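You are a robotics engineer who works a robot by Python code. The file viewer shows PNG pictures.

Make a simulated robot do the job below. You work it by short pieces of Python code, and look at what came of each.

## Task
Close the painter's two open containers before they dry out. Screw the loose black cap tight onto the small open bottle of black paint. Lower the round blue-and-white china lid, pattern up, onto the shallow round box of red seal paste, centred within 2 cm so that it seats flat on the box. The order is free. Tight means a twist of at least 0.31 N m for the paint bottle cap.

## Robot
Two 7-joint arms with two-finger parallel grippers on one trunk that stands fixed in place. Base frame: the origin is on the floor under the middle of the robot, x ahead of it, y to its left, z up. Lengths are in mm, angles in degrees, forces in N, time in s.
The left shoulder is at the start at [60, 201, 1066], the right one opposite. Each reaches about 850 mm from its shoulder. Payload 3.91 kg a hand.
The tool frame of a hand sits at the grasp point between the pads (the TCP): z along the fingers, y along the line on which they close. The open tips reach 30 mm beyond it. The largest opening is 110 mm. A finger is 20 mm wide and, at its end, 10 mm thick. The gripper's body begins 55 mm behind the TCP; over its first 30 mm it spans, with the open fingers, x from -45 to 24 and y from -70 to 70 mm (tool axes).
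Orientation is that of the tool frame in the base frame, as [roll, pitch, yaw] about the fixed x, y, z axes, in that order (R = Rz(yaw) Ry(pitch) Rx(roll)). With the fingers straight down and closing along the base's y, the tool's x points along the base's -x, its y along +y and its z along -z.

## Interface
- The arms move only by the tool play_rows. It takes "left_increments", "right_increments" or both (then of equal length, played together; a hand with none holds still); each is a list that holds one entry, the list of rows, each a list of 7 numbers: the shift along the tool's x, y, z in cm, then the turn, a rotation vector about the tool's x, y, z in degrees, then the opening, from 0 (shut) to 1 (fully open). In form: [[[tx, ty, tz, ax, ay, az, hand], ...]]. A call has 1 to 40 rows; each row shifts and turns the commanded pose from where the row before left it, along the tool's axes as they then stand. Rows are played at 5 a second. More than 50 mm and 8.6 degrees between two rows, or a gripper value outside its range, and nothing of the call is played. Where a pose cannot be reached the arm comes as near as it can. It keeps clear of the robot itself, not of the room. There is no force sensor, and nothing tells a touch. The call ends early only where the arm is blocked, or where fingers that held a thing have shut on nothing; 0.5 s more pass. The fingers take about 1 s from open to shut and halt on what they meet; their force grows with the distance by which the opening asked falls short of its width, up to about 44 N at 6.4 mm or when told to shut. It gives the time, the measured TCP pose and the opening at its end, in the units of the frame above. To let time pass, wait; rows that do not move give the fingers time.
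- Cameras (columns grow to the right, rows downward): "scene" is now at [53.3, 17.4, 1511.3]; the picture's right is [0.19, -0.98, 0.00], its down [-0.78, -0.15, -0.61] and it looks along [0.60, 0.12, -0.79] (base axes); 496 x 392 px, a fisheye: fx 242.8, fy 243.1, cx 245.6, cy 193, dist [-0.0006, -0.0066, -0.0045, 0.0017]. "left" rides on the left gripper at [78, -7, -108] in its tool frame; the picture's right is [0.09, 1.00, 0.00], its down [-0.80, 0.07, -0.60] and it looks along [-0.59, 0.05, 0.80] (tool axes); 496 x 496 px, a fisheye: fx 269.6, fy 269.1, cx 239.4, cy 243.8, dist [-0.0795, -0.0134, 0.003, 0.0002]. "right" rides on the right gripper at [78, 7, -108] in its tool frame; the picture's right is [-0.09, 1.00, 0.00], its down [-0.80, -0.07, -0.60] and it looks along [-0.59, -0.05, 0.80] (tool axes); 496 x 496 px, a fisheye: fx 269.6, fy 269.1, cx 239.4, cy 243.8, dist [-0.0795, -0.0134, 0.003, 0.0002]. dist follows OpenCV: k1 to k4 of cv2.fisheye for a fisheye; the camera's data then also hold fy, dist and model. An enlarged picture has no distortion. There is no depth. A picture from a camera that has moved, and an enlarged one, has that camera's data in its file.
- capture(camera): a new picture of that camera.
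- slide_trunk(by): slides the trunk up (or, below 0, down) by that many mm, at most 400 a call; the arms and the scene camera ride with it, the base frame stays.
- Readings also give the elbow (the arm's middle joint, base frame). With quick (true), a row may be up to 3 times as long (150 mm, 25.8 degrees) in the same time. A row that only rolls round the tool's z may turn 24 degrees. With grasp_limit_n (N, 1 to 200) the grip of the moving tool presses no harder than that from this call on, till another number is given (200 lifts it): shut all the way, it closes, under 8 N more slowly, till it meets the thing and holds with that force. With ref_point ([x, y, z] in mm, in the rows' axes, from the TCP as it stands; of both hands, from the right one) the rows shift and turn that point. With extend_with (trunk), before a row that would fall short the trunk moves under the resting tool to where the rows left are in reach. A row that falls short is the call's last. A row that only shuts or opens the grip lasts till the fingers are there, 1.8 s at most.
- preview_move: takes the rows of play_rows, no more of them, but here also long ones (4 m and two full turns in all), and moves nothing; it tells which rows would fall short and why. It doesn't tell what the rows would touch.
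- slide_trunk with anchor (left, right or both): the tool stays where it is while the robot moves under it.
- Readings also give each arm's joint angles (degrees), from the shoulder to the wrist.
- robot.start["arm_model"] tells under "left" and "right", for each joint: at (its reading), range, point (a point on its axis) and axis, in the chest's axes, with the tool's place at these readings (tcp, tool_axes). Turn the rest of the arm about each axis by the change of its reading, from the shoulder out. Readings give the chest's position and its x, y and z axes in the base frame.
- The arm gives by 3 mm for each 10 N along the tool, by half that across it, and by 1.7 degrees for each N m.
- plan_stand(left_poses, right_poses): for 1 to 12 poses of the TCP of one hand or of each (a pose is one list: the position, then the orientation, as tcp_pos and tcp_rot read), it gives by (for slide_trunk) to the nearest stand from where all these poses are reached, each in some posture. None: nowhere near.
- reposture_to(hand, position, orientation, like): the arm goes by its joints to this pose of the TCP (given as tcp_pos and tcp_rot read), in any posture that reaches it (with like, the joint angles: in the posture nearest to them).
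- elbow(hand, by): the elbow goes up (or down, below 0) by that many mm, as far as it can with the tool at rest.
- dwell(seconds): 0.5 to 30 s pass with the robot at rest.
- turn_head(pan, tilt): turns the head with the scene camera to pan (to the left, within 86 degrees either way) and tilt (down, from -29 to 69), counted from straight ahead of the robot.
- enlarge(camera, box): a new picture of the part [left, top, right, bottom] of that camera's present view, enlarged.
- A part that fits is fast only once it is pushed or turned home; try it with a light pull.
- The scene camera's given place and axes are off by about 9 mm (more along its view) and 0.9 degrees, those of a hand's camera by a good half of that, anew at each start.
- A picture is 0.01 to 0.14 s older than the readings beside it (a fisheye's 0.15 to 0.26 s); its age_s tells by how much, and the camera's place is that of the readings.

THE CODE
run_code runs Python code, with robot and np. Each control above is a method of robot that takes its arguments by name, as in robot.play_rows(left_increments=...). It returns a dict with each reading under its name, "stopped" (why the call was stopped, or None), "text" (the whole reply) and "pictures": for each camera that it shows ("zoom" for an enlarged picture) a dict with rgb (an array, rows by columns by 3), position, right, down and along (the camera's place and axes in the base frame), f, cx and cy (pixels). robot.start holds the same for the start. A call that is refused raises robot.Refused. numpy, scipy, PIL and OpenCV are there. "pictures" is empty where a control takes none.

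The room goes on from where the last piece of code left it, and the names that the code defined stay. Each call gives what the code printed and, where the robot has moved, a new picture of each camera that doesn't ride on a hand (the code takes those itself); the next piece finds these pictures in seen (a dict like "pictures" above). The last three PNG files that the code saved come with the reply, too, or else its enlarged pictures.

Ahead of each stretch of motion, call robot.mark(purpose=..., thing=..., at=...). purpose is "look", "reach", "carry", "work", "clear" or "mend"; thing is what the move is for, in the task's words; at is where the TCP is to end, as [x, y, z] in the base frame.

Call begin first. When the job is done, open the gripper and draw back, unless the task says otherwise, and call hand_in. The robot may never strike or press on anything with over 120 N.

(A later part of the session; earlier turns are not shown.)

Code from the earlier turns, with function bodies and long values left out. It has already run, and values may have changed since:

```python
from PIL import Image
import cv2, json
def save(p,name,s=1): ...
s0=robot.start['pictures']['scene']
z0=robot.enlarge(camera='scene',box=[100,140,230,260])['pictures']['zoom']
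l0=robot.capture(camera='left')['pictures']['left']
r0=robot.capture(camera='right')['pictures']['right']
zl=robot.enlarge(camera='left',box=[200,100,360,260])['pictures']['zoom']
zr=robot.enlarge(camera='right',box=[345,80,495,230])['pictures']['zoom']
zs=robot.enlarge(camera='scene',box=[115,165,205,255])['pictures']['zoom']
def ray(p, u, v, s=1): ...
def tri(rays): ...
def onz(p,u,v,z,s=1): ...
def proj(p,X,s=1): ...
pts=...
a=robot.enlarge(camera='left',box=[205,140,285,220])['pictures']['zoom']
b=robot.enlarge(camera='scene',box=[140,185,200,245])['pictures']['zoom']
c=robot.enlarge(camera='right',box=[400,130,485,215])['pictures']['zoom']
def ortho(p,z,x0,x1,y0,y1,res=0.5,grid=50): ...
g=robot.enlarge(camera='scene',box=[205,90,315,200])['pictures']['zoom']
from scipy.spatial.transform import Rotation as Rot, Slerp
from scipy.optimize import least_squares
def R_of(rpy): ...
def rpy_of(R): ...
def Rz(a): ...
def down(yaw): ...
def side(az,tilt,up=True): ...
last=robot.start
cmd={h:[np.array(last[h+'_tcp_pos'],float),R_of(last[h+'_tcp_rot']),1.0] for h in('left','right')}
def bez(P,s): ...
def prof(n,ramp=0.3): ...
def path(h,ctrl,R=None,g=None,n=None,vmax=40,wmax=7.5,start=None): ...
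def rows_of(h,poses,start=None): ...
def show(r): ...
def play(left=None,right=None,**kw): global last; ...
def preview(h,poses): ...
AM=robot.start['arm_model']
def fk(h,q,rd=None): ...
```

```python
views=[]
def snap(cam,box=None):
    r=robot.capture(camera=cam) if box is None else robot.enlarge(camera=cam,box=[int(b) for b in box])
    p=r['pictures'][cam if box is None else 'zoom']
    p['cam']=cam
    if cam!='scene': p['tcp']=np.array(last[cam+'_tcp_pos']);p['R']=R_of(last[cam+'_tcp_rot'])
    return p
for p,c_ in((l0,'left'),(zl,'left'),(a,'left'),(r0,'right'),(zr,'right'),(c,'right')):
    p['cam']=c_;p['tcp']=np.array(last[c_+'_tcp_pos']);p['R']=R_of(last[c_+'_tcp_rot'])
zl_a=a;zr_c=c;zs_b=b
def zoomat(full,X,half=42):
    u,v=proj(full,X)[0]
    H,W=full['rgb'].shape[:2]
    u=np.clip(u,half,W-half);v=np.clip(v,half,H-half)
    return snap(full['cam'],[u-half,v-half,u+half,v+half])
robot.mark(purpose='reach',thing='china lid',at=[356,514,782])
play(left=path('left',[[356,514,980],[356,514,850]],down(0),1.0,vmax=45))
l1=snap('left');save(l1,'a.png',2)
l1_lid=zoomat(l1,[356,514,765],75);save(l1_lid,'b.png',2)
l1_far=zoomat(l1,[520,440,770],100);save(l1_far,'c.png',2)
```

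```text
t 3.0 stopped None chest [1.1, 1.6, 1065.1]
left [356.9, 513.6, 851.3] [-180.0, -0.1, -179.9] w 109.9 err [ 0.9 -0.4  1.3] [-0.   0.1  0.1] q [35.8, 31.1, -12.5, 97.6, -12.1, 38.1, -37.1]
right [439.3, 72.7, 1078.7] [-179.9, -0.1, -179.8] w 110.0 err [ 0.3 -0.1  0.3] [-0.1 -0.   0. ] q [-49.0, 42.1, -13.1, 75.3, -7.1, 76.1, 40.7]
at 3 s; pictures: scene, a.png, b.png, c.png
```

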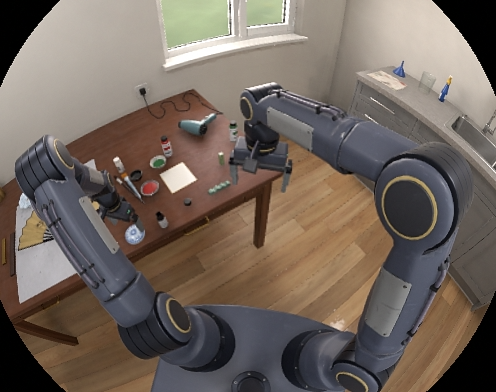

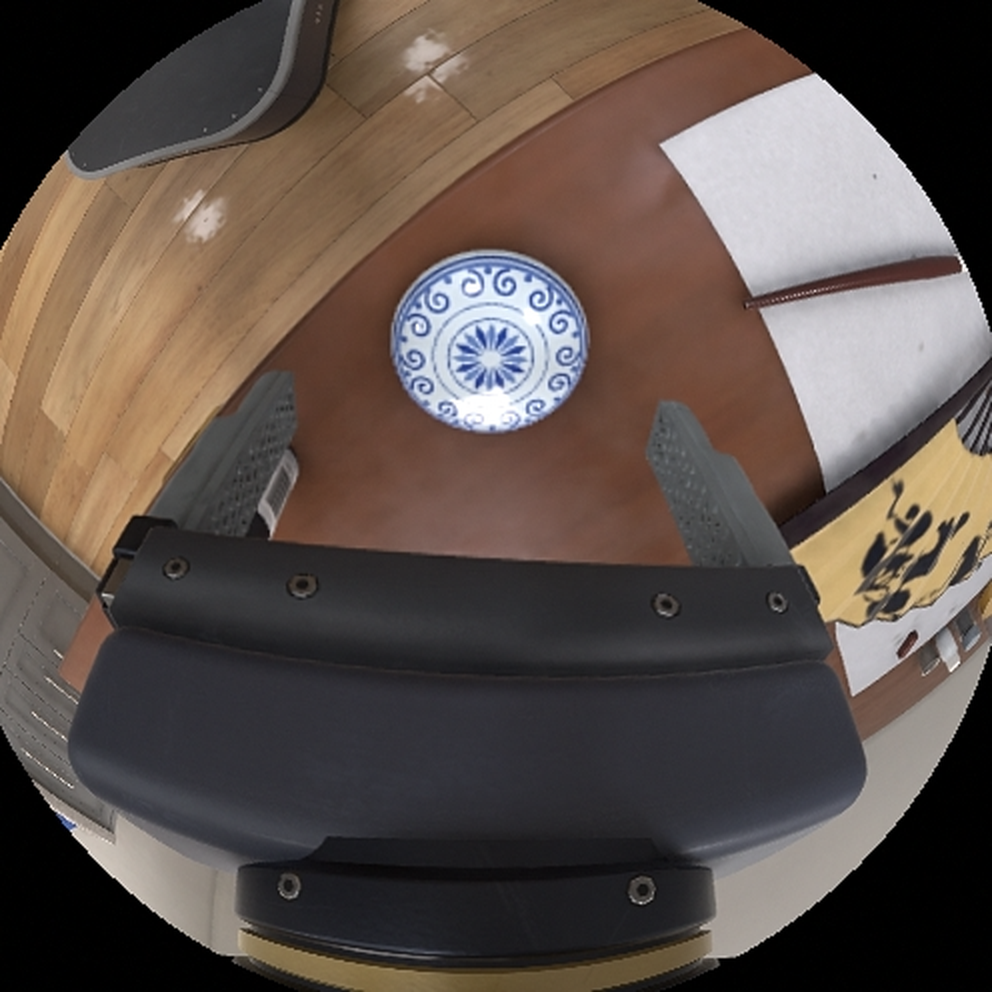

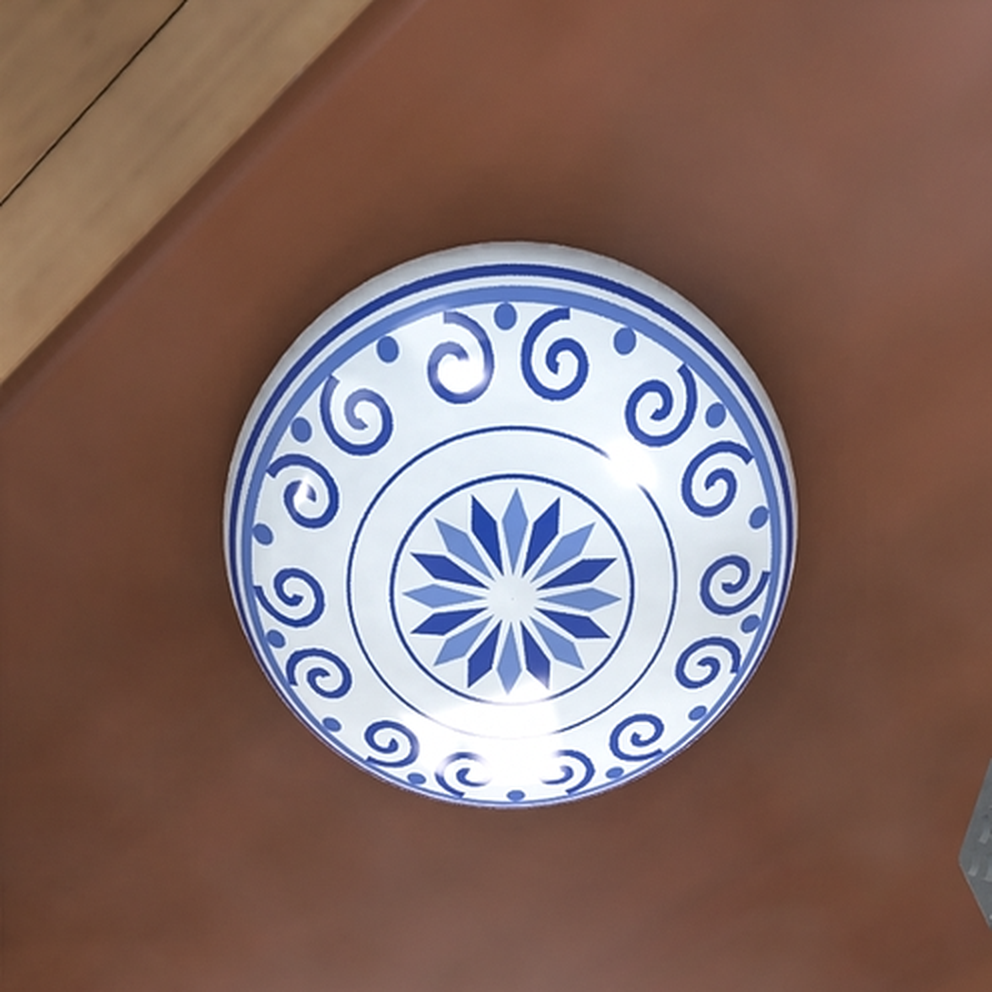

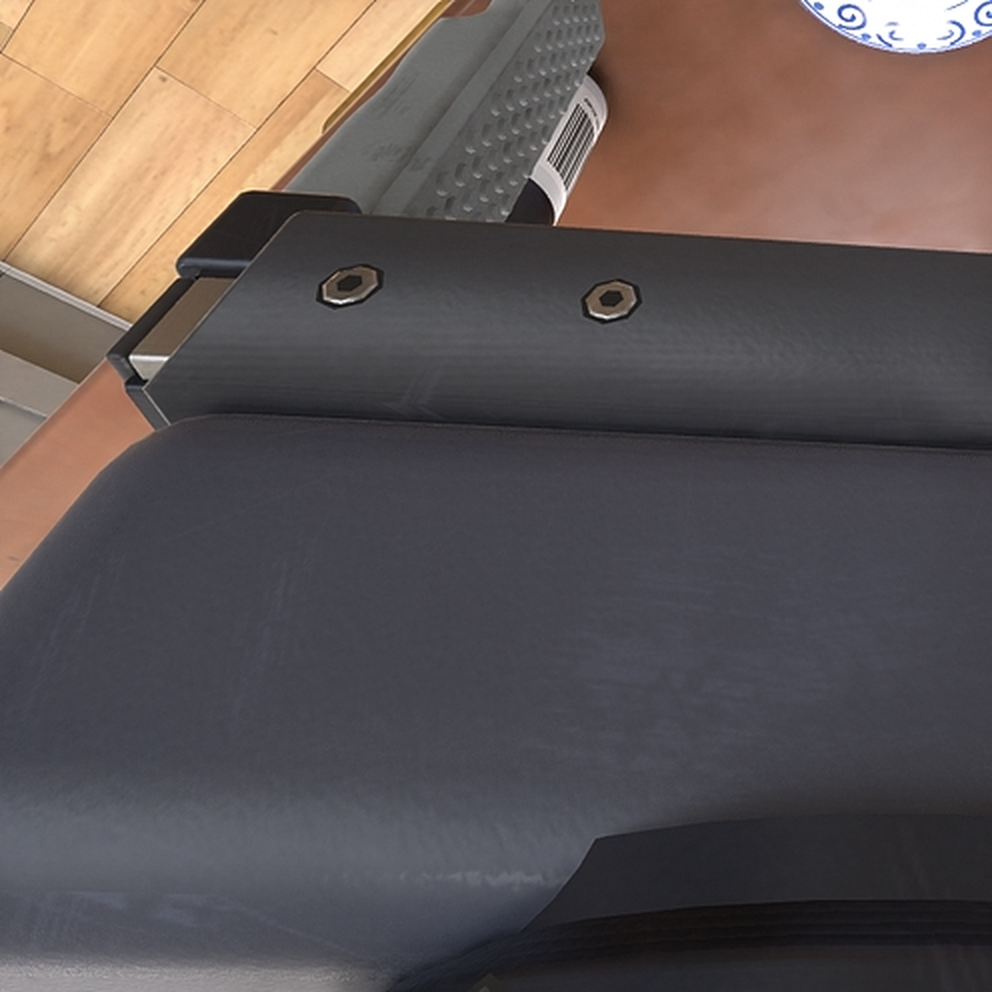

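```python
lf=snap('left',[110,110,370,370]);rf=snap('right',[110,110,370,370])
def overlay(p,Xs,s=2,col=(255,0,0),im=None,r=2):
    if im is None: im=np.array(Image.fromarray(p['rgb']).resize((p['rgb'].shape[1]*s,p['rgb'].shape[0]*s),Image.LANCZOS))
    for u,v in proj(p,np.array(Xs),s):
        cv2.circle(im,(int(round(u*8)),int(round(v*8))),int(r*8),col,-1,cv2.LINE_AA,3)
    return im
T=[[x,y,30] for x in(-10,0,10) for y in(-65,-55,55,65)]
Image.fromarray(overlay(lf,[lf['tcp']+lf['R']@t for t in T])).save('a.png')
Image.fromarray(overlay(rf,[rf['tcp']+rf['R']@t for t in T])).save('b.png')
l1_pap=snap('left',[310,55,420,165]);save(l1_pap,'c.png',2)
for p in(l0,l1,lf,r0,rf): print(p['R'].T@(p['position']-p['tcp']),p['R'].T@p['right']*100,p['R'].T@p['along']*100)
```

```text
[  77.6    -8.16 -108.66] [ 8.57 99.64  0.17] [-59.19   4.96  80.45]
[  78.41   -8.26 -109.36] [ 8.64 99.63  0.24] [-59.28   4.96  80.39]
[  78.41   -8.26 -109.36] [ 8.64 99.63  0.24] [-59.28   4.96  80.39]
[  78.17    6.17 -107.96] [-8.82 99.61  0.13] [-59.36  -5.36  80.3 ]
[  78.07    6.18 -107.97] [-8.82 99.61  0.07] [-59.28  -5.31  80.36]
at 3 s; pictures: a.png, b.png, c.png
```

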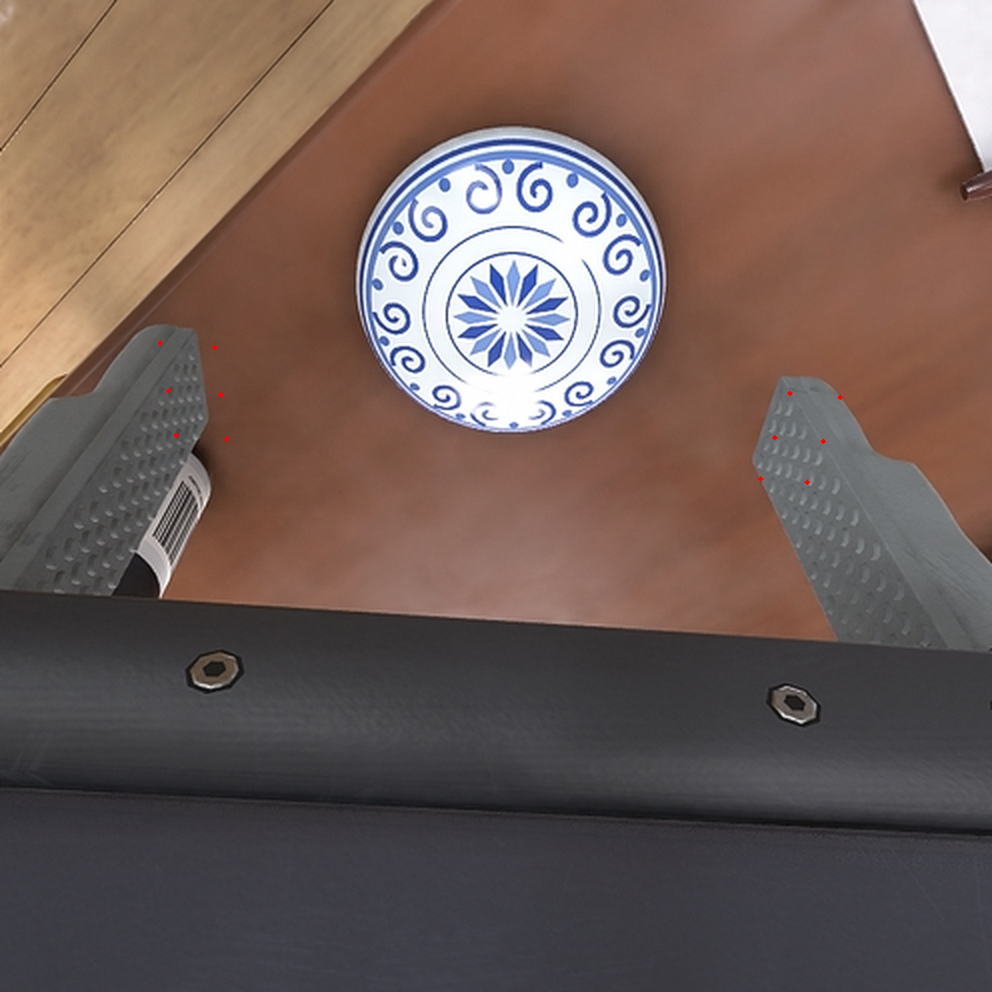

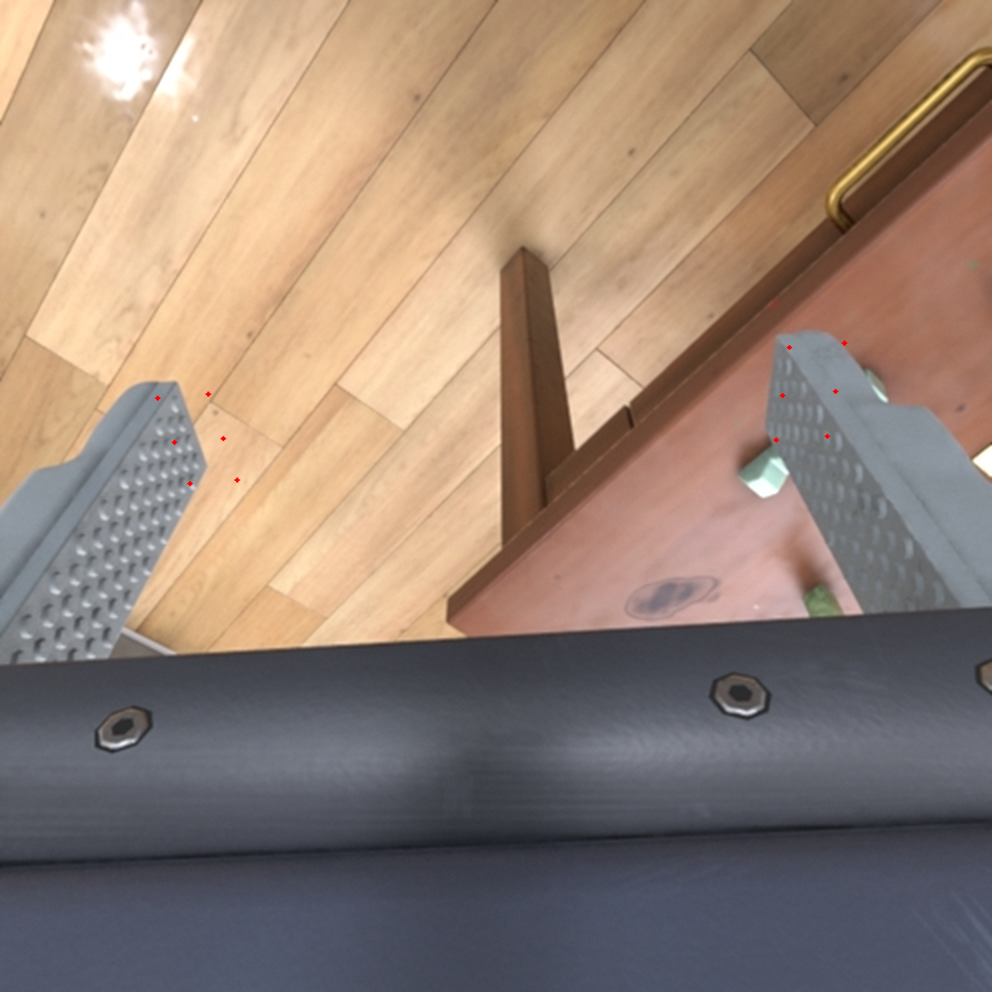

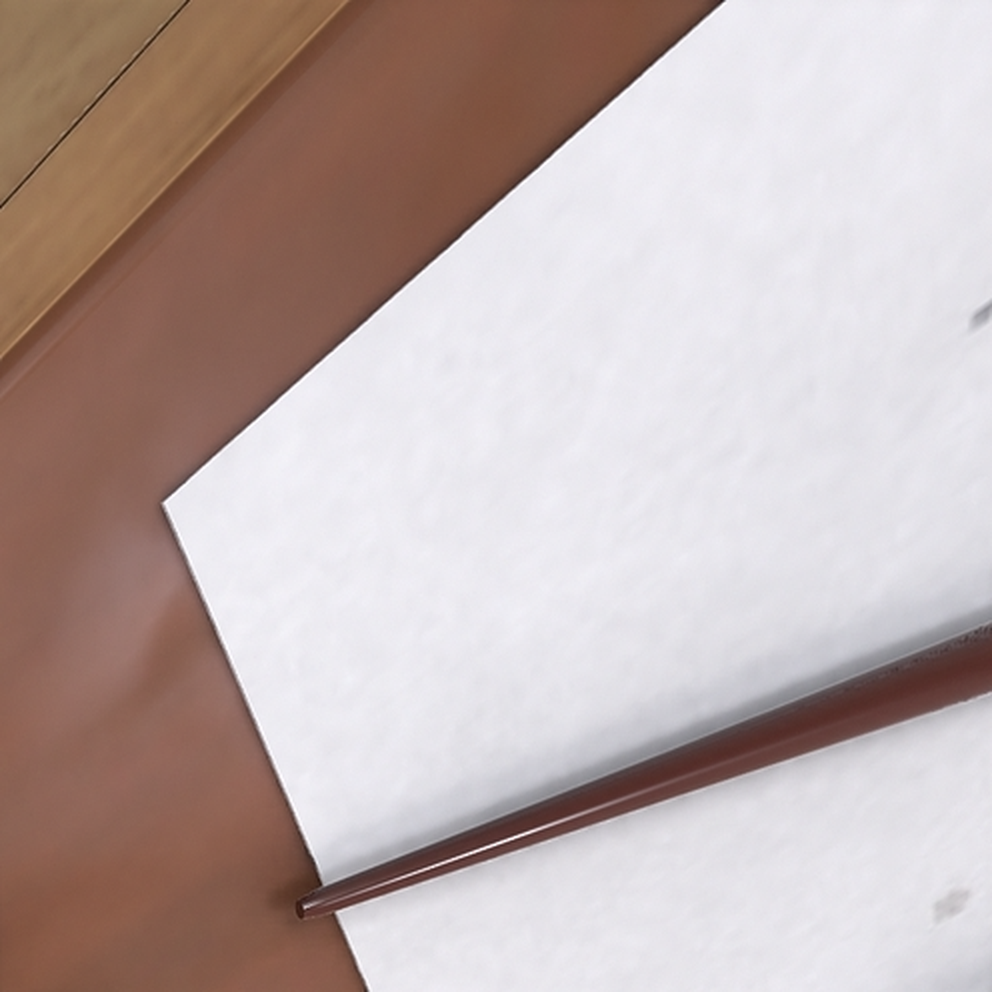

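```python
for p in(z0,zs,zs_b,s0,g): p['cam']='scene'
CAL={k:np.zeros(6) for k in('left','right','scene')}
def cor(p,cal=None):
    v=(cal or CAL)[p['cam']]
    M=np.array([p['right'],p['down'],p['along']]).T
    q=dict(p);q['position']=np.array(p['position'])+M@v[:3]
    N=M@Rot.from_rotvec(np.radians(v[3:])).as_matrix()
    q['right'],q['down'],q['along']=N.T
    return q
MOUNT={'left':np.array([78,-7.4,-108.4]),'right':np.array([78,6.7,-108.])}
def tcp_of(p): return p['position']-p['R']@MOUNT[p['cam']]
OBS=[] # (name,pic,u,v,scale,sigma px)
for k,v in pts.items():
    for p,q in zip((zl,zr,zs),v):
        if q: OBS.append((k,p,*q,2,3 if k=='box' else 1.5))
OBS+=[('lidtop',l1_lid,513,597,2,2),('pap',l0,704,180,2,1.5),('pap',l1_pap,163,503,2,2),('pap',zr,851,345,2,2),('pap',z0,96,660,1.5,1.5),
('bt2',l0,741,250,2,1.5),('bt2',l1_pap,300,908,2,3),('bt2',zr,853,491,2,3),('bt2',z0,78,562,1.5,1.5),
('dot0',l1_lid,506,317,2,2),('dot0',zl,673,165,2,1.5),('dot1',l1_lid,262,533,2,2),('dot1',zl,548,265,2,1.5),('dot2',l1_lid,759,517,2,2),('dot2',zl,767,256,2,1.5),
('sp1',zl_a,443,831,2,3),('sp1',zs_b,656,305,2,2),('sp1',zr,337,862,2,2),('sp2',zl_a,36,814,2,3),('sp2',zs_b,913,339,2,3),('sp2',rf,972,266,2,2),('sp3',zl,93,894,2,1.5),('sp3',zs_b,962,69,2,3),('sp3',rf,960,408,2,2)]
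TOBS=[]
for p,L in((lf,[(194,328),(210,420),(781,377),(752,462)]),(rf,[(177,382),(207,465),(778,335),(766,425)])):
    for t,q in zip(([10,-55,30],[-10,-55,30],[10,55,30],[-10,55,30]),L): TOBS.append((np.array(t,float),p,*q,2,2))
SOBS=[(0,-1,lf,214,669),(0,1,lf,794,703),(0,-1,rf,123,728),(0,1,rf,740,694),(1,-1,l0,175,567),(1,1,l0,777,601),(1,-1,r0,149,608),(1,1,r0,774,582)]
ONT={'sp1':0,'sp2':0,'sp3':0,'pap':0.8,'card1':1.5,'card2':1.5,'card3':1.5}
def bundle(verbose=True):
    global LM,ZT
    names=sorted({o[0] for o in OBS})
    X0=[tri([ray(o[1],o[2],o[3],o[4]) for o in OBS if o[0]==n])[0] for n in names]
    x0=np.r_[np.zeros(18),[24,35,-65,24,55,-65],750,np.ravel(X0)]
    def res(x,det=False):
        cal={'left':x[:6],'right':x[6:12],'scene':x[12:18]};X=dict(zip(names,x[25:].reshape(-1,3)))
        cache={}
        def C(p):
            if id(p) not in cache: cache[id(p)]=cor(p,cal)
            return cache[id(p)]
        r=[x[:6]/[3,3,3.5,.35,.35,.35],x[6:12]/[3,3,3.5,.35,.35,.35],x[12:18]/[5,5,8,.6,.6,.6]]
        for n,p,u,v,s,sg in OBS:
            e=proj(C(p),X[n],s)[0]-[u,v]
            sg2=np.hypot(sg,0.3*p['f']*s/np.linalg.norm(X[n]-p['position']))
            r.append(e/sg2)
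            if det and np.abs(e/sg2).max()>1.5: print('  big',n,p['cam'],e)
        for t,p,u,v,s,sg in TOBS:
            e=proj(C(p),tcp_of(p)+p['R']@t,s)[0]-[u,v];r.append(e/sg)
            if det and np.abs(e/sg).max()>1.5: print('  tip',p['cam'],t,e)
        for i,sgn,p,u,v in SOBS:
            t=x[18+3*i:21+3*i]*[1,sgn,1];e=proj(C(p),tcp_of(p)+p['R']@t,2)[0]-[u,v];r.append(e/3)
            if det and np.abs(e).max()>3: print('  screw',p['cam'],e)
        r.append([(X[n][2]-x[24]-d)/0.6 for n,d in ONT.items() if n in X])
        return np.concatenate(r)
    so=least_squares(res,x0,loss='soft_l1');x=so.x;res(x,True)
    sd=np.sqrt(np.diag(np.linalg.inv(so.jac.T@so.jac)))
    CAL.update({'left':x[:6],'right':x[6:12],'scene':x[12:18]});LM=dict(zip(names,x[25:].reshape(-1,3)));ZT=x[24]
    print(CAL,sd[:18],x[18:24],'table',ZT,sd[24],'cost',so.cost)
    for n,s_ in zip(names,sd[25:].reshape(-1,3)): print(n,LM[n],s_)
bundle()
```

```text
big captop right [1.67 3.71]
  tip right [-10. -55.  30.] [1.74 5.43]
  tip right [-10.  55.  30.] [-1.16  3.66]
{'left': array([ 1.38,  1.37,  1.34, -0.69,  0.12,  0.07]), 'right': array([ 3.31,  1.2 ,  5.15, -0.14,  0.04,  0.01]), 'scene': array([-8.33, -1.21,  5.38,  0.51, -0.55, -0.02])} [0.28 0.36 0.47 0.1  0.11 0.13 0.39 0.44 0.47 0.15 0.13 0.09 5.08 3.84 2.86 0.22 0.31 0.2 ] [ 24.68  24.26 -63.45  24.83  44.11 -63.38] table 748.5661677959554 1.7561537663683597 cost 20.663410167768163
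box [571.48 542.72 768.94] [2.62 2.48 3.88]
brushtip [500.37 535.76 756.81] [1.46 1.54 2.64]
bt2 [325.25 626.68 755.59] [0.8  1.73 2.64]
captop [546.59 360.09 762.07] [1.72 0.93 2.54]
card1 [576.79 440.69 750.15] [1.43 1.05 1.84]
card2 [667.59 361.46 750.17] [1.99 1.2  1.85]
card3 [667.1  543.74 750.14] [1.93 1.77 1.86]
dot0 [328.43 514.68 761.85] [0.7  0.46 2.48]
dot1 [359.61 483.9  760.51] [0.81 0.43 1.91]
dot2 [350.49 551.23 763.05] [1.   0.83 2.87]
lidtop [362.98 518.98 767.11] [0.61 0.47 1.32]
mouth [430.02 417.24 823.41] [0.83 0.82 1.62]
pap [263.83 577.04 749.2 ] [0.47 0.82 1.81]
sp1 [536.43 400.38 748.51] [1.3  0.87 1.82]
sp2 [539.31 329.33 748.53] [1.33 0.82 1.78]
sp3 [629.54 345.79 748.57] [1.67 1.02 1.81]
at 3 s; pictures: none, as the robot has not moved
```

```python
print(tcp_of(l0),tcp_of(l1),tcp_of(r0),tcp_of(rf))
robot.mark(purpose='reach',thing='china lid',at=[362.5,519,781])
play(left=path('left',[[362,519.5,825],[362,519.8,780.5]],down(0),0.94,vmax=25))
l2=snap('left');save(l2,'a.png',2)
l2_lid=snap('left',[130,110,350,330]);save(l2_lid,'b.png',2)
l2_pap=zoomat(l2,[290,600,750],70);save(l2_pap,'c.png',2)
print(tcp_of(l2))
for n in('lidtop','dot0','dot1','dot2'): print(n,proj(cor(l2_lid),LM[n],2))
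for n in('pap','bt2'): print(n,proj(cor(l2_pap),LM[n],2))
```

```text
[ 355.1   380.54 1108.06] [356.5  512.74 852.26] [ 438.83   72.27 1078.36] [ 439.23   72.18 1078.68]
t 4.2 stopped None chest [1.1, 1.7, 1065.2]
left [363.3, 517.7, 780.4] [-179.7, -0.1, -179.9] w 103.4 err [ 1.3 -2.1 -0.1] [-0.3  0.1  0.1] q [39.0, 41.7, -11.7, 93.8, -11.2, 31.0, -37.8]
right [439.2, 72.7, 1078.7] [-179.9, -0.1, -179.8] w 110.0 err [ 0.2 -0.1  0.3] [-0.1 -0.   0. ] q [-49.0, 42.1, -13.1, 75.4, -7.1, 76.0, 40.7]
[362.6  519.17 781.33]
lidtop [[481.34 532.43]]
dot0 [[470.5  280.13]]
dot1 [[245.42 470.91]]
dot2 [[713.73 460.32]]
pap [[219.02 606.56]]
bt2 [[301.82 942.86]]
at 4 s; pictures: scene, a.png, b.png, c.png
```

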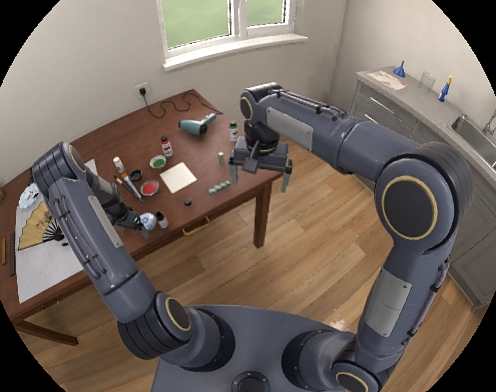

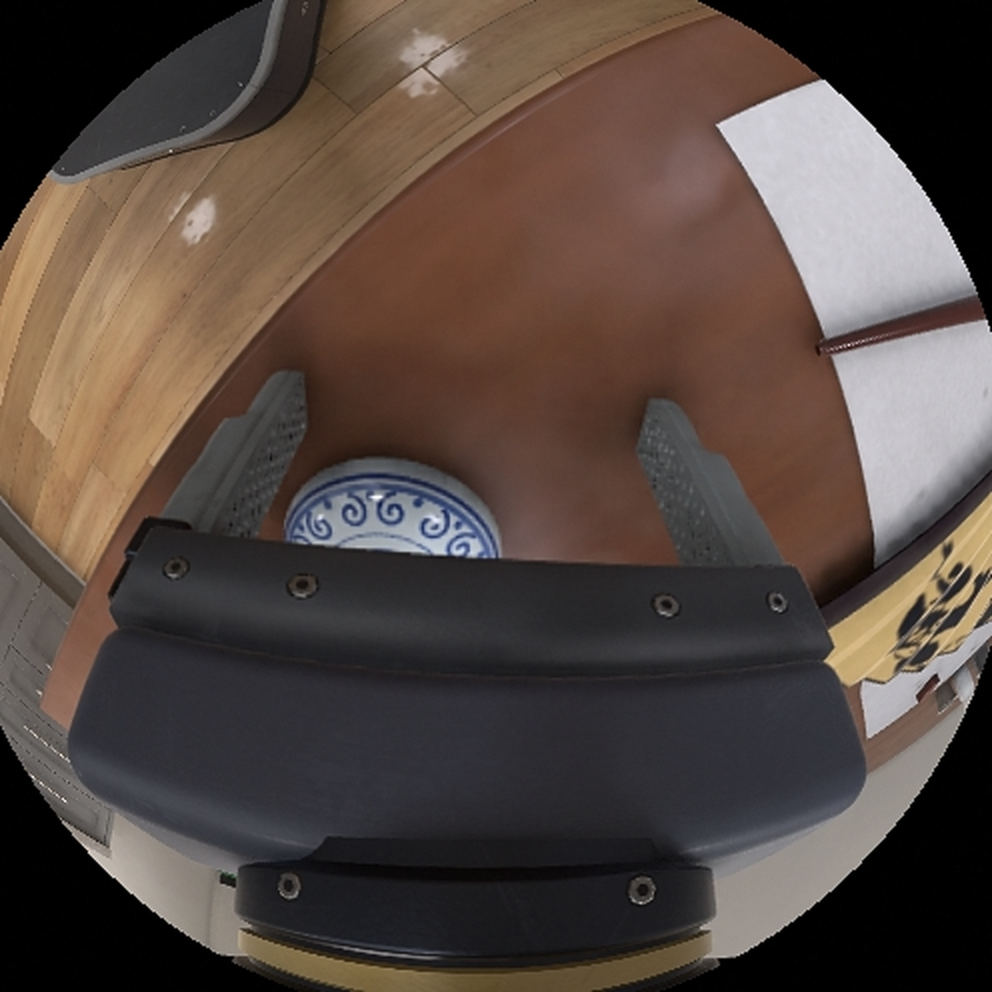

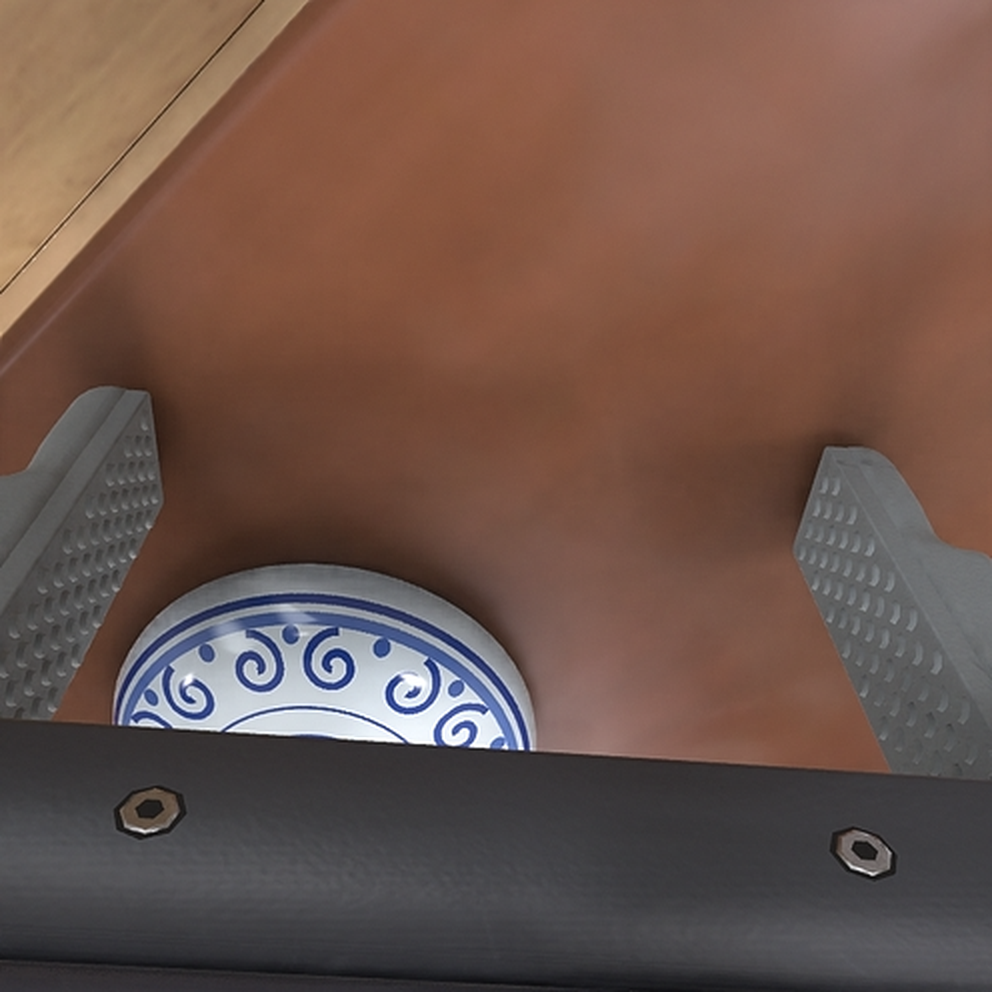

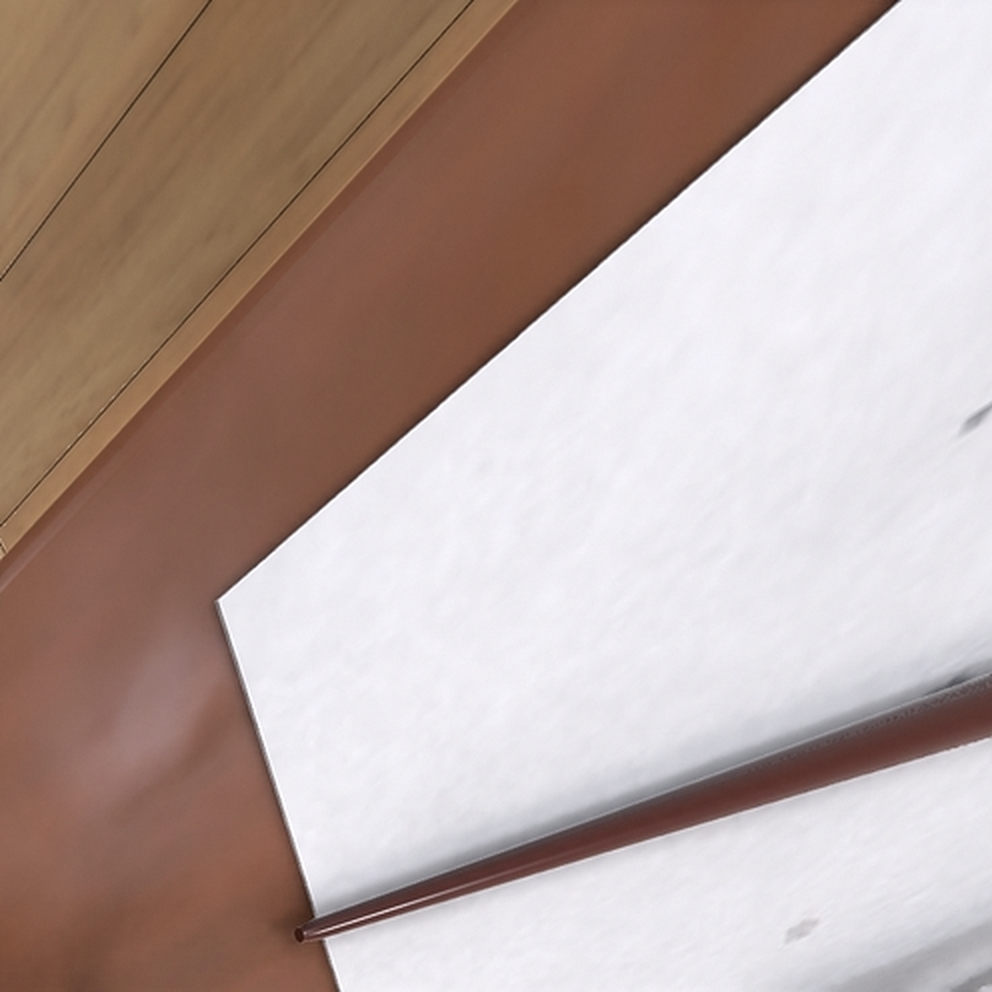

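```python
OBS+=[('pap',l2_pap,217,601,2,2),('bt2',l2_pap,299,935,2,3)]
bundle()
s2=snap('scene',[115,165,205,255]);r2=snap('right',[345,80,495,230])
save(s2,'a.png',2);save(r2,'b.png',2)
for q in[(291,634),(207,653),(382,647),(456,688),(151,696),(497,744)]: print(onz(cor(l2_lid),*q,LM['dot0'][2],2))
```

```text
big captop right [1.65 3.68]
  big pap left [1.04 3.65]
  big bt2 left [1.78 5.23]
  tip right [-10. -55.  30.] [1.85 5.34]
  tip right [-10.  55.  30.] [-1.02  3.7 ]
{'left': array([ 1.42,  1.5 ,  1.34, -0.64,  0.09,  0.1 ]), 'right': array([ 3.4 ,  1.29,  5.17, -0.1 ,  0.01, -0.01]), 'scene': array([-8.42, -1.48,  5.03,  0.47, -0.53, -0.03])} [0.28 0.36 0.47 0.1  0.11 0.13 0.38 0.44 0.47 0.15 0.12 0.1  5.08 3.87 2.86 0.23 0.31 0.2 ] [ 24.45  24.33 -63.34  24.61  44.24 -63.27] table 748.2488761460294 1.6583252012500356 cost 23.753928955343262
box [571.42 542.59 768.55] [2.58 2.47 3.84]
brushtip [500.31 535.7  756.33] [1.41 1.53 2.57]
bt2 [324.99 626.96 754.48] [0.86 1.69 2.46]
captop [546.43 359.89 761.76] [1.68 0.93 2.51]
card1 [576.64 440.49 749.83] [1.36 1.04 1.75]
card2 [667.42 361.19 749.86] [1.88 1.2  1.76]
card3 [666.9  543.49 749.82] [1.86 1.76 1.76]
dot0 [328.32 514.64 761.99] [0.7  0.46 2.47]
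dot1 [359.48 483.86 760.58] [0.82 0.43 1.94]
dot2 [350.35 551.12 763.31] [1.02 0.84 2.92]
lidtop [362.94 518.96 766.82] [0.59 0.47 1.24]
mouth [429.93 417.15 823.09] [0.81 0.82 1.58]
pap [263.55 576.95 748.87] [0.49 0.83 1.69]
sp1 [536.28 400.19 748.19] [1.23 0.87 1.73]
sp2 [539.14 329.11 748.21] [1.26 0.81 1.7 ]
sp3 [629.36 345.54 748.26] [1.58 1.01 1.72]
[388.34 489.81 761.99]
[393.59 475.81 761.99]
[389.75 504.67 761.99]
[397.58 517.42 761.99]
[404.01 465.46 761.99]
[410.1  525.59 761.99]
at 4 s; pictures: a.png, b.png
```

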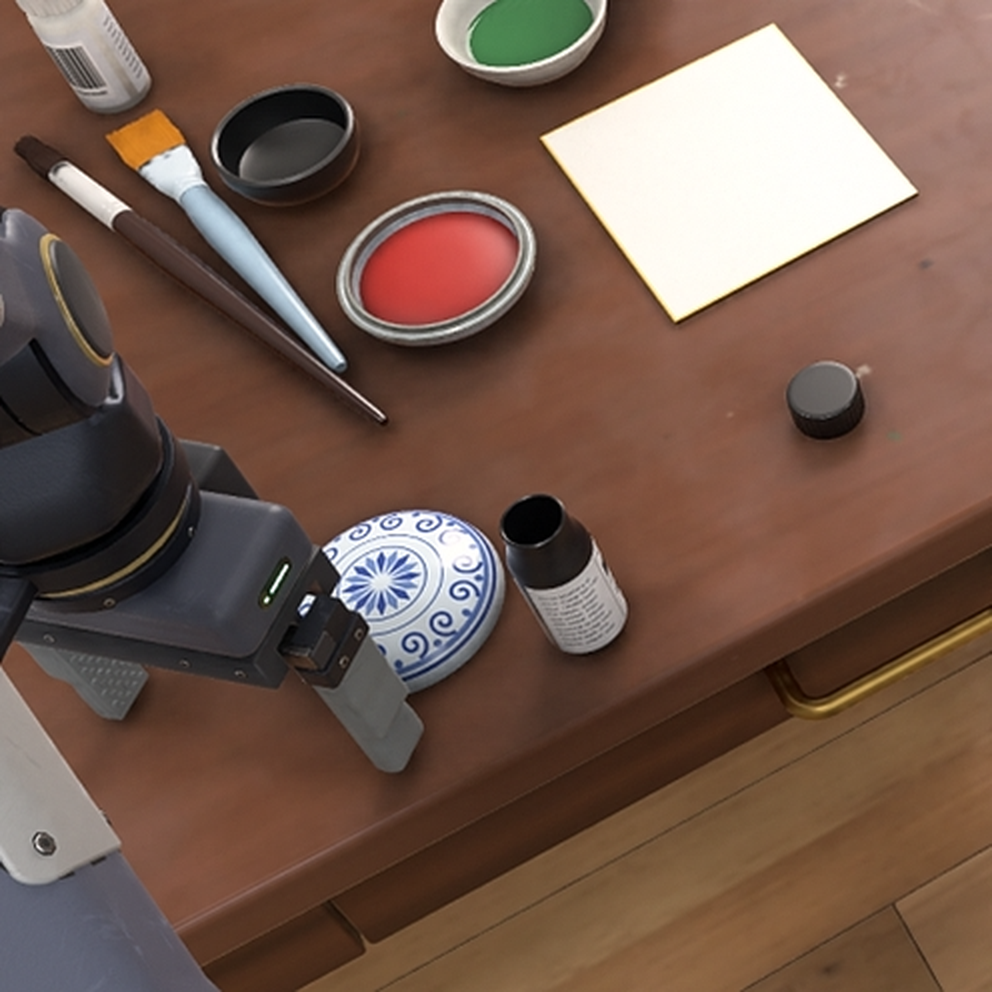

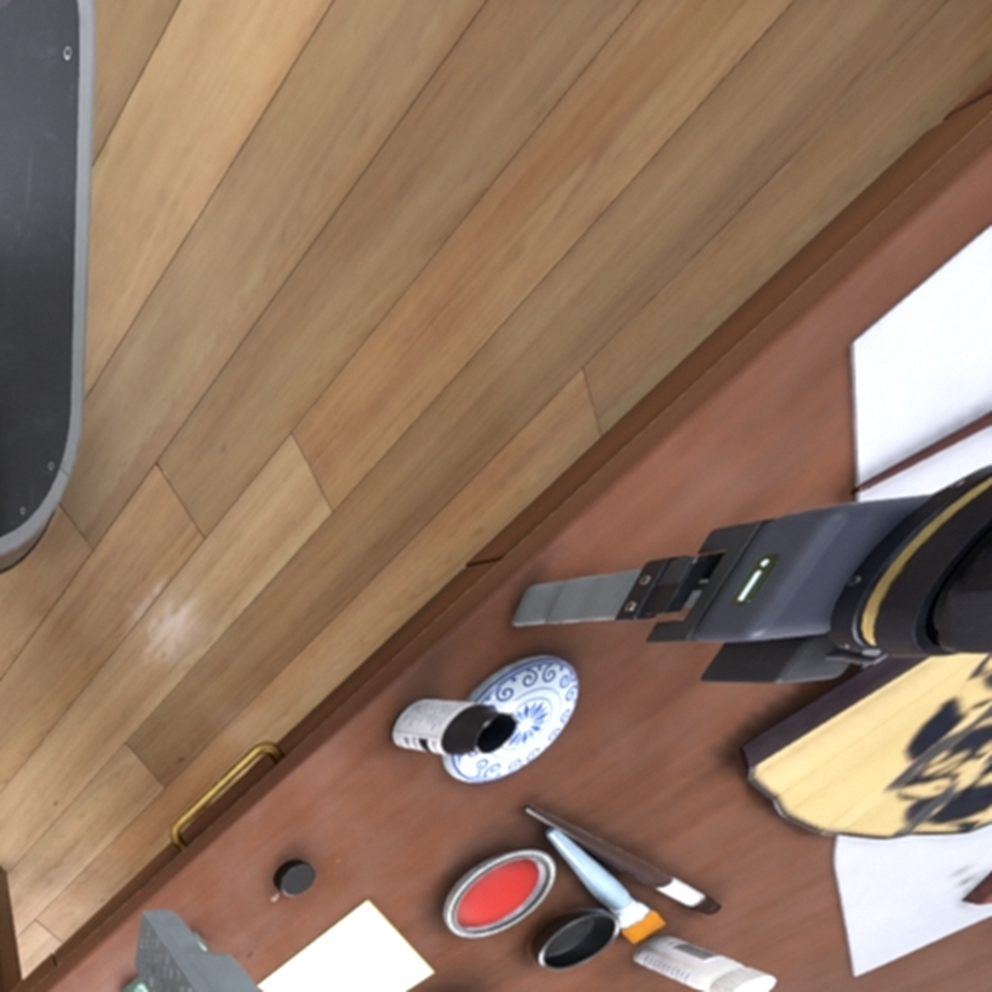

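```python
def fitc(P):
    P=np.array(P)[:,:2];A=np.c_[2*P,np.ones(len(P))];s=np.linalg.lstsq(A,(P**2).sum(1),rcond=None)[0]
    r=np.sqrt(s[2]+s[0]**2+s[1]**2);return s[:2],r,np.std(np.linalg.norm(P-s[:2],axis=1))
print(fitc([onz(cor(l2_lid),*q,762,2) for q in[(291,634),(207,653),(382,647),(456,688),(151,696),(497,744)]]))
print(onz(cor(s2),383,581,766.8,2),onz(cor(r2),526,722,766.8,2))
def clear(poses,B=np.array([430,417.]),top=824,rad=17.5):
    out=[]
    for p,R,g_ in poses:
        w=g_*55
        T=[[x,s*(w+y),z] for x in(-10,0,10) for s in(-1,1) for z,ys in((30,(0,10)),(10,(0,14)),(-15,(0,16)),(-40,(0,18)),(-55,(0,18))) for y in ys]
        T+=[[x,y,-55] for x in(-45,-20,0,24) for y in np.linspace(-70,70,15)]
        W=p+np.array(T)@R.T
        d=np.hypot(np.maximum(np.linalg.norm(W[:,:2]-B,axis=1)-rad,0),np.maximum(W[:,2]-top,0))
        out.append(round(d.min()))
    return out
pp=path('left',[[362,520,830],[395,525,845],[422.5,495,835]],down(55),0.96,vmax=35)
print(len(pp),clear(pp),clear(path('left',[[422.5,495,780.5]],start=pp[-1])))
if min(clear(pp))>=14:
    robot.mark(purpose='mend',thing='china lid',at=[423,494,781])
    play(left=pp)
    l3=snap('left');save(l3,'a.png',2)
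    l3_lid=zoomat(l3,[423,494,765],80);save(l3_lid,'b.png',2)
    print(tcp_of(l3))
```

```text
(array([421.65, 494.07]), np.float64(33.568941562773524), np.float64(0.04744062018042325))
[423.31 493.88 766.8 ] [433.59 487.82 766.8 ]
10 [27, 34, 38, 34, 30, 23, 21, 26, 31, 32] [32, 21]
t 6.5 stopped None chest [2.7, 1.2, 1066.8]
left [422.4, 494.7, 836.4] [-179.9, 0.1, -125.0] w 106.1 err [-0.1 -0.3  1.4] [ 0.02 -0.14 -0.  ] q [20.3, 40.7, -26.5, 89.0, 2.6, 40.1, 14.1]
right [439.2, 72.7, 1078.7] [-179.9, -0.1, -179.8] w 110.0 err [ 0.2 -0.1  0.3] [-0.1 -0.   0. ] q [-49.1, 42.1, -13.1, 75.3, -7.1, 76.1, 40.7]
[421.74 495.18 836.42]
at 7 s; pictures: scene, a.png, b.png
```

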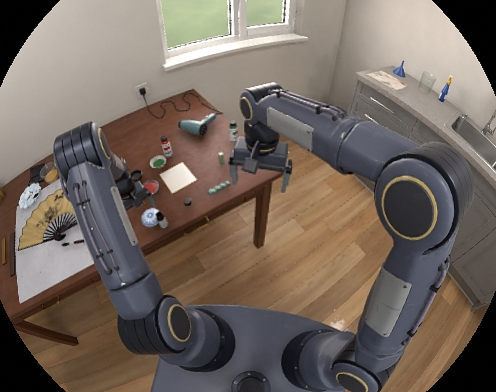

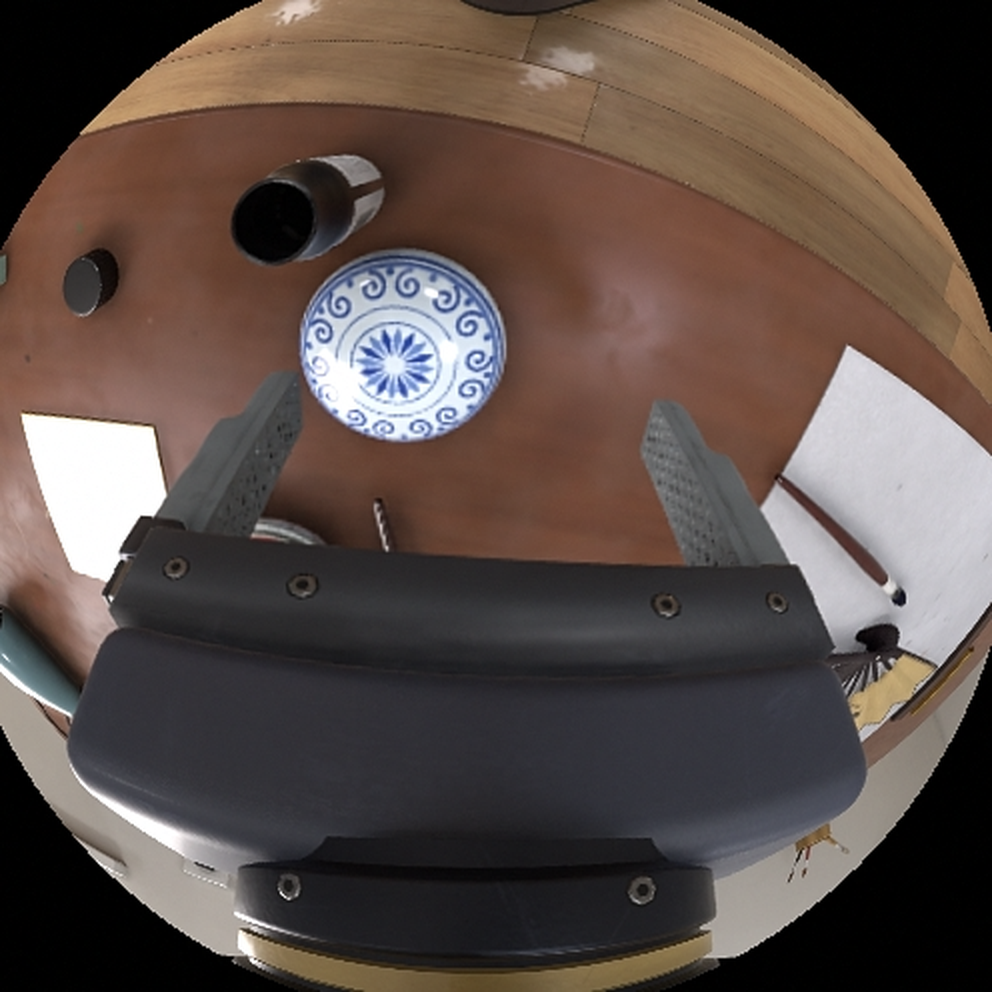

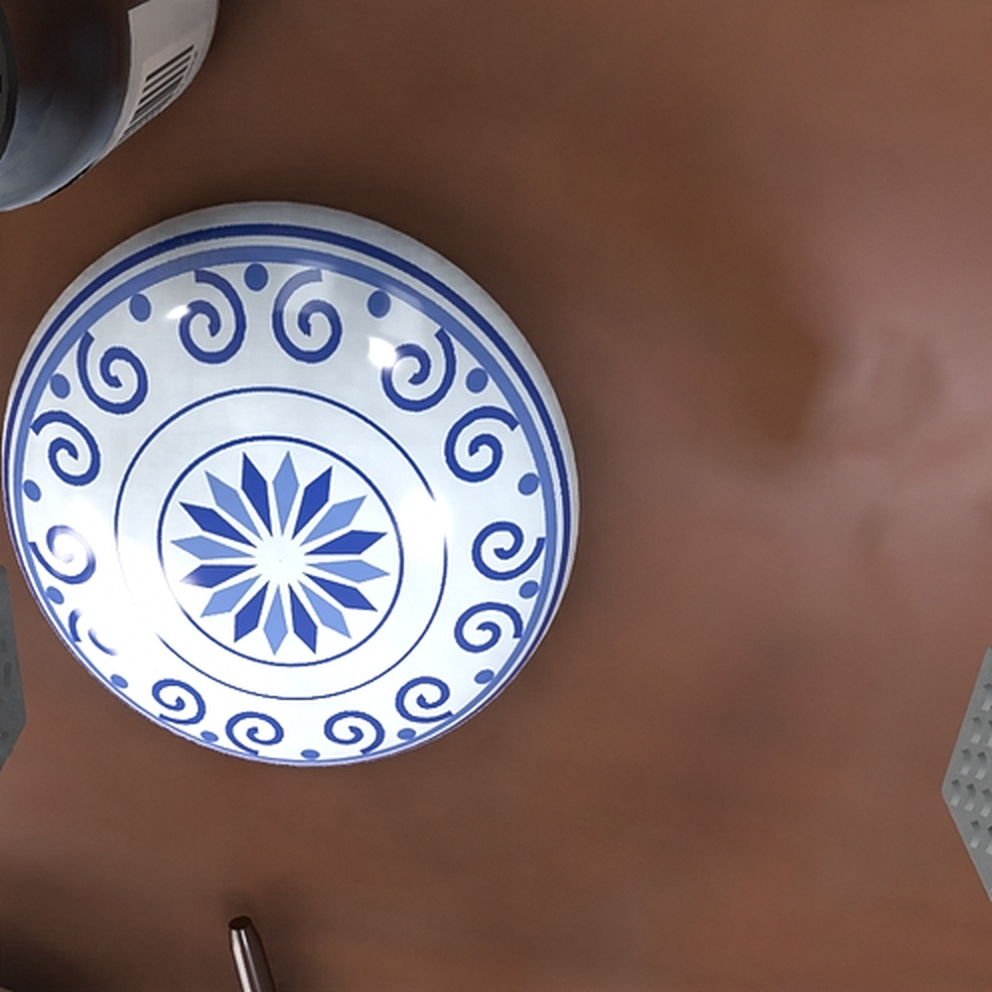

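```python
import time
D3=[(256,277),(379,302),(477,379),(528,483),(528,589),(484,677),(407,735),(310,754),(209,736),(120,681),(54,595),(32,490),(60,385),(140,306)]
print(fitc([onz(cor(l3_lid),*q,762,2) for q in D3]),onz(cor(l3_lid),281,560,766.8,2))
l3_lid2=zoomat(l3,[423,494,765],80)
G_=lambda p:cv2.cvtColor(p['rgb'],cv2.COLOR_RGB2GRAY).astype(np.float32)[100:390,0:290]
print('shift',cv2.phaseCorrelate(G_(l3_lid),G_(l3_lid2)))
l3_bot=snap('left',[105,55,205,155]);save(l3_bot,'a.png',2)
l3_cap=snap('left',[5,105,125,225]);save(l3_cap,'b.png',2)
s3=snap('scene',[125,175,195,245]);save(s3,'c.png',2)
print(robot.capture(camera='scene')['text'][:200])
```

```text
(array([448.24, 482.05]), np.float64(34.38632177682016), np.float64(0.1142813135105147)) [448.67 482.58 766.8 ]
shift ((-0.00025890247761140017, 0.004563343628205985), 0.9918772006776598)
taken
at 7 s; pictures: a.png, b.png, c.png
```

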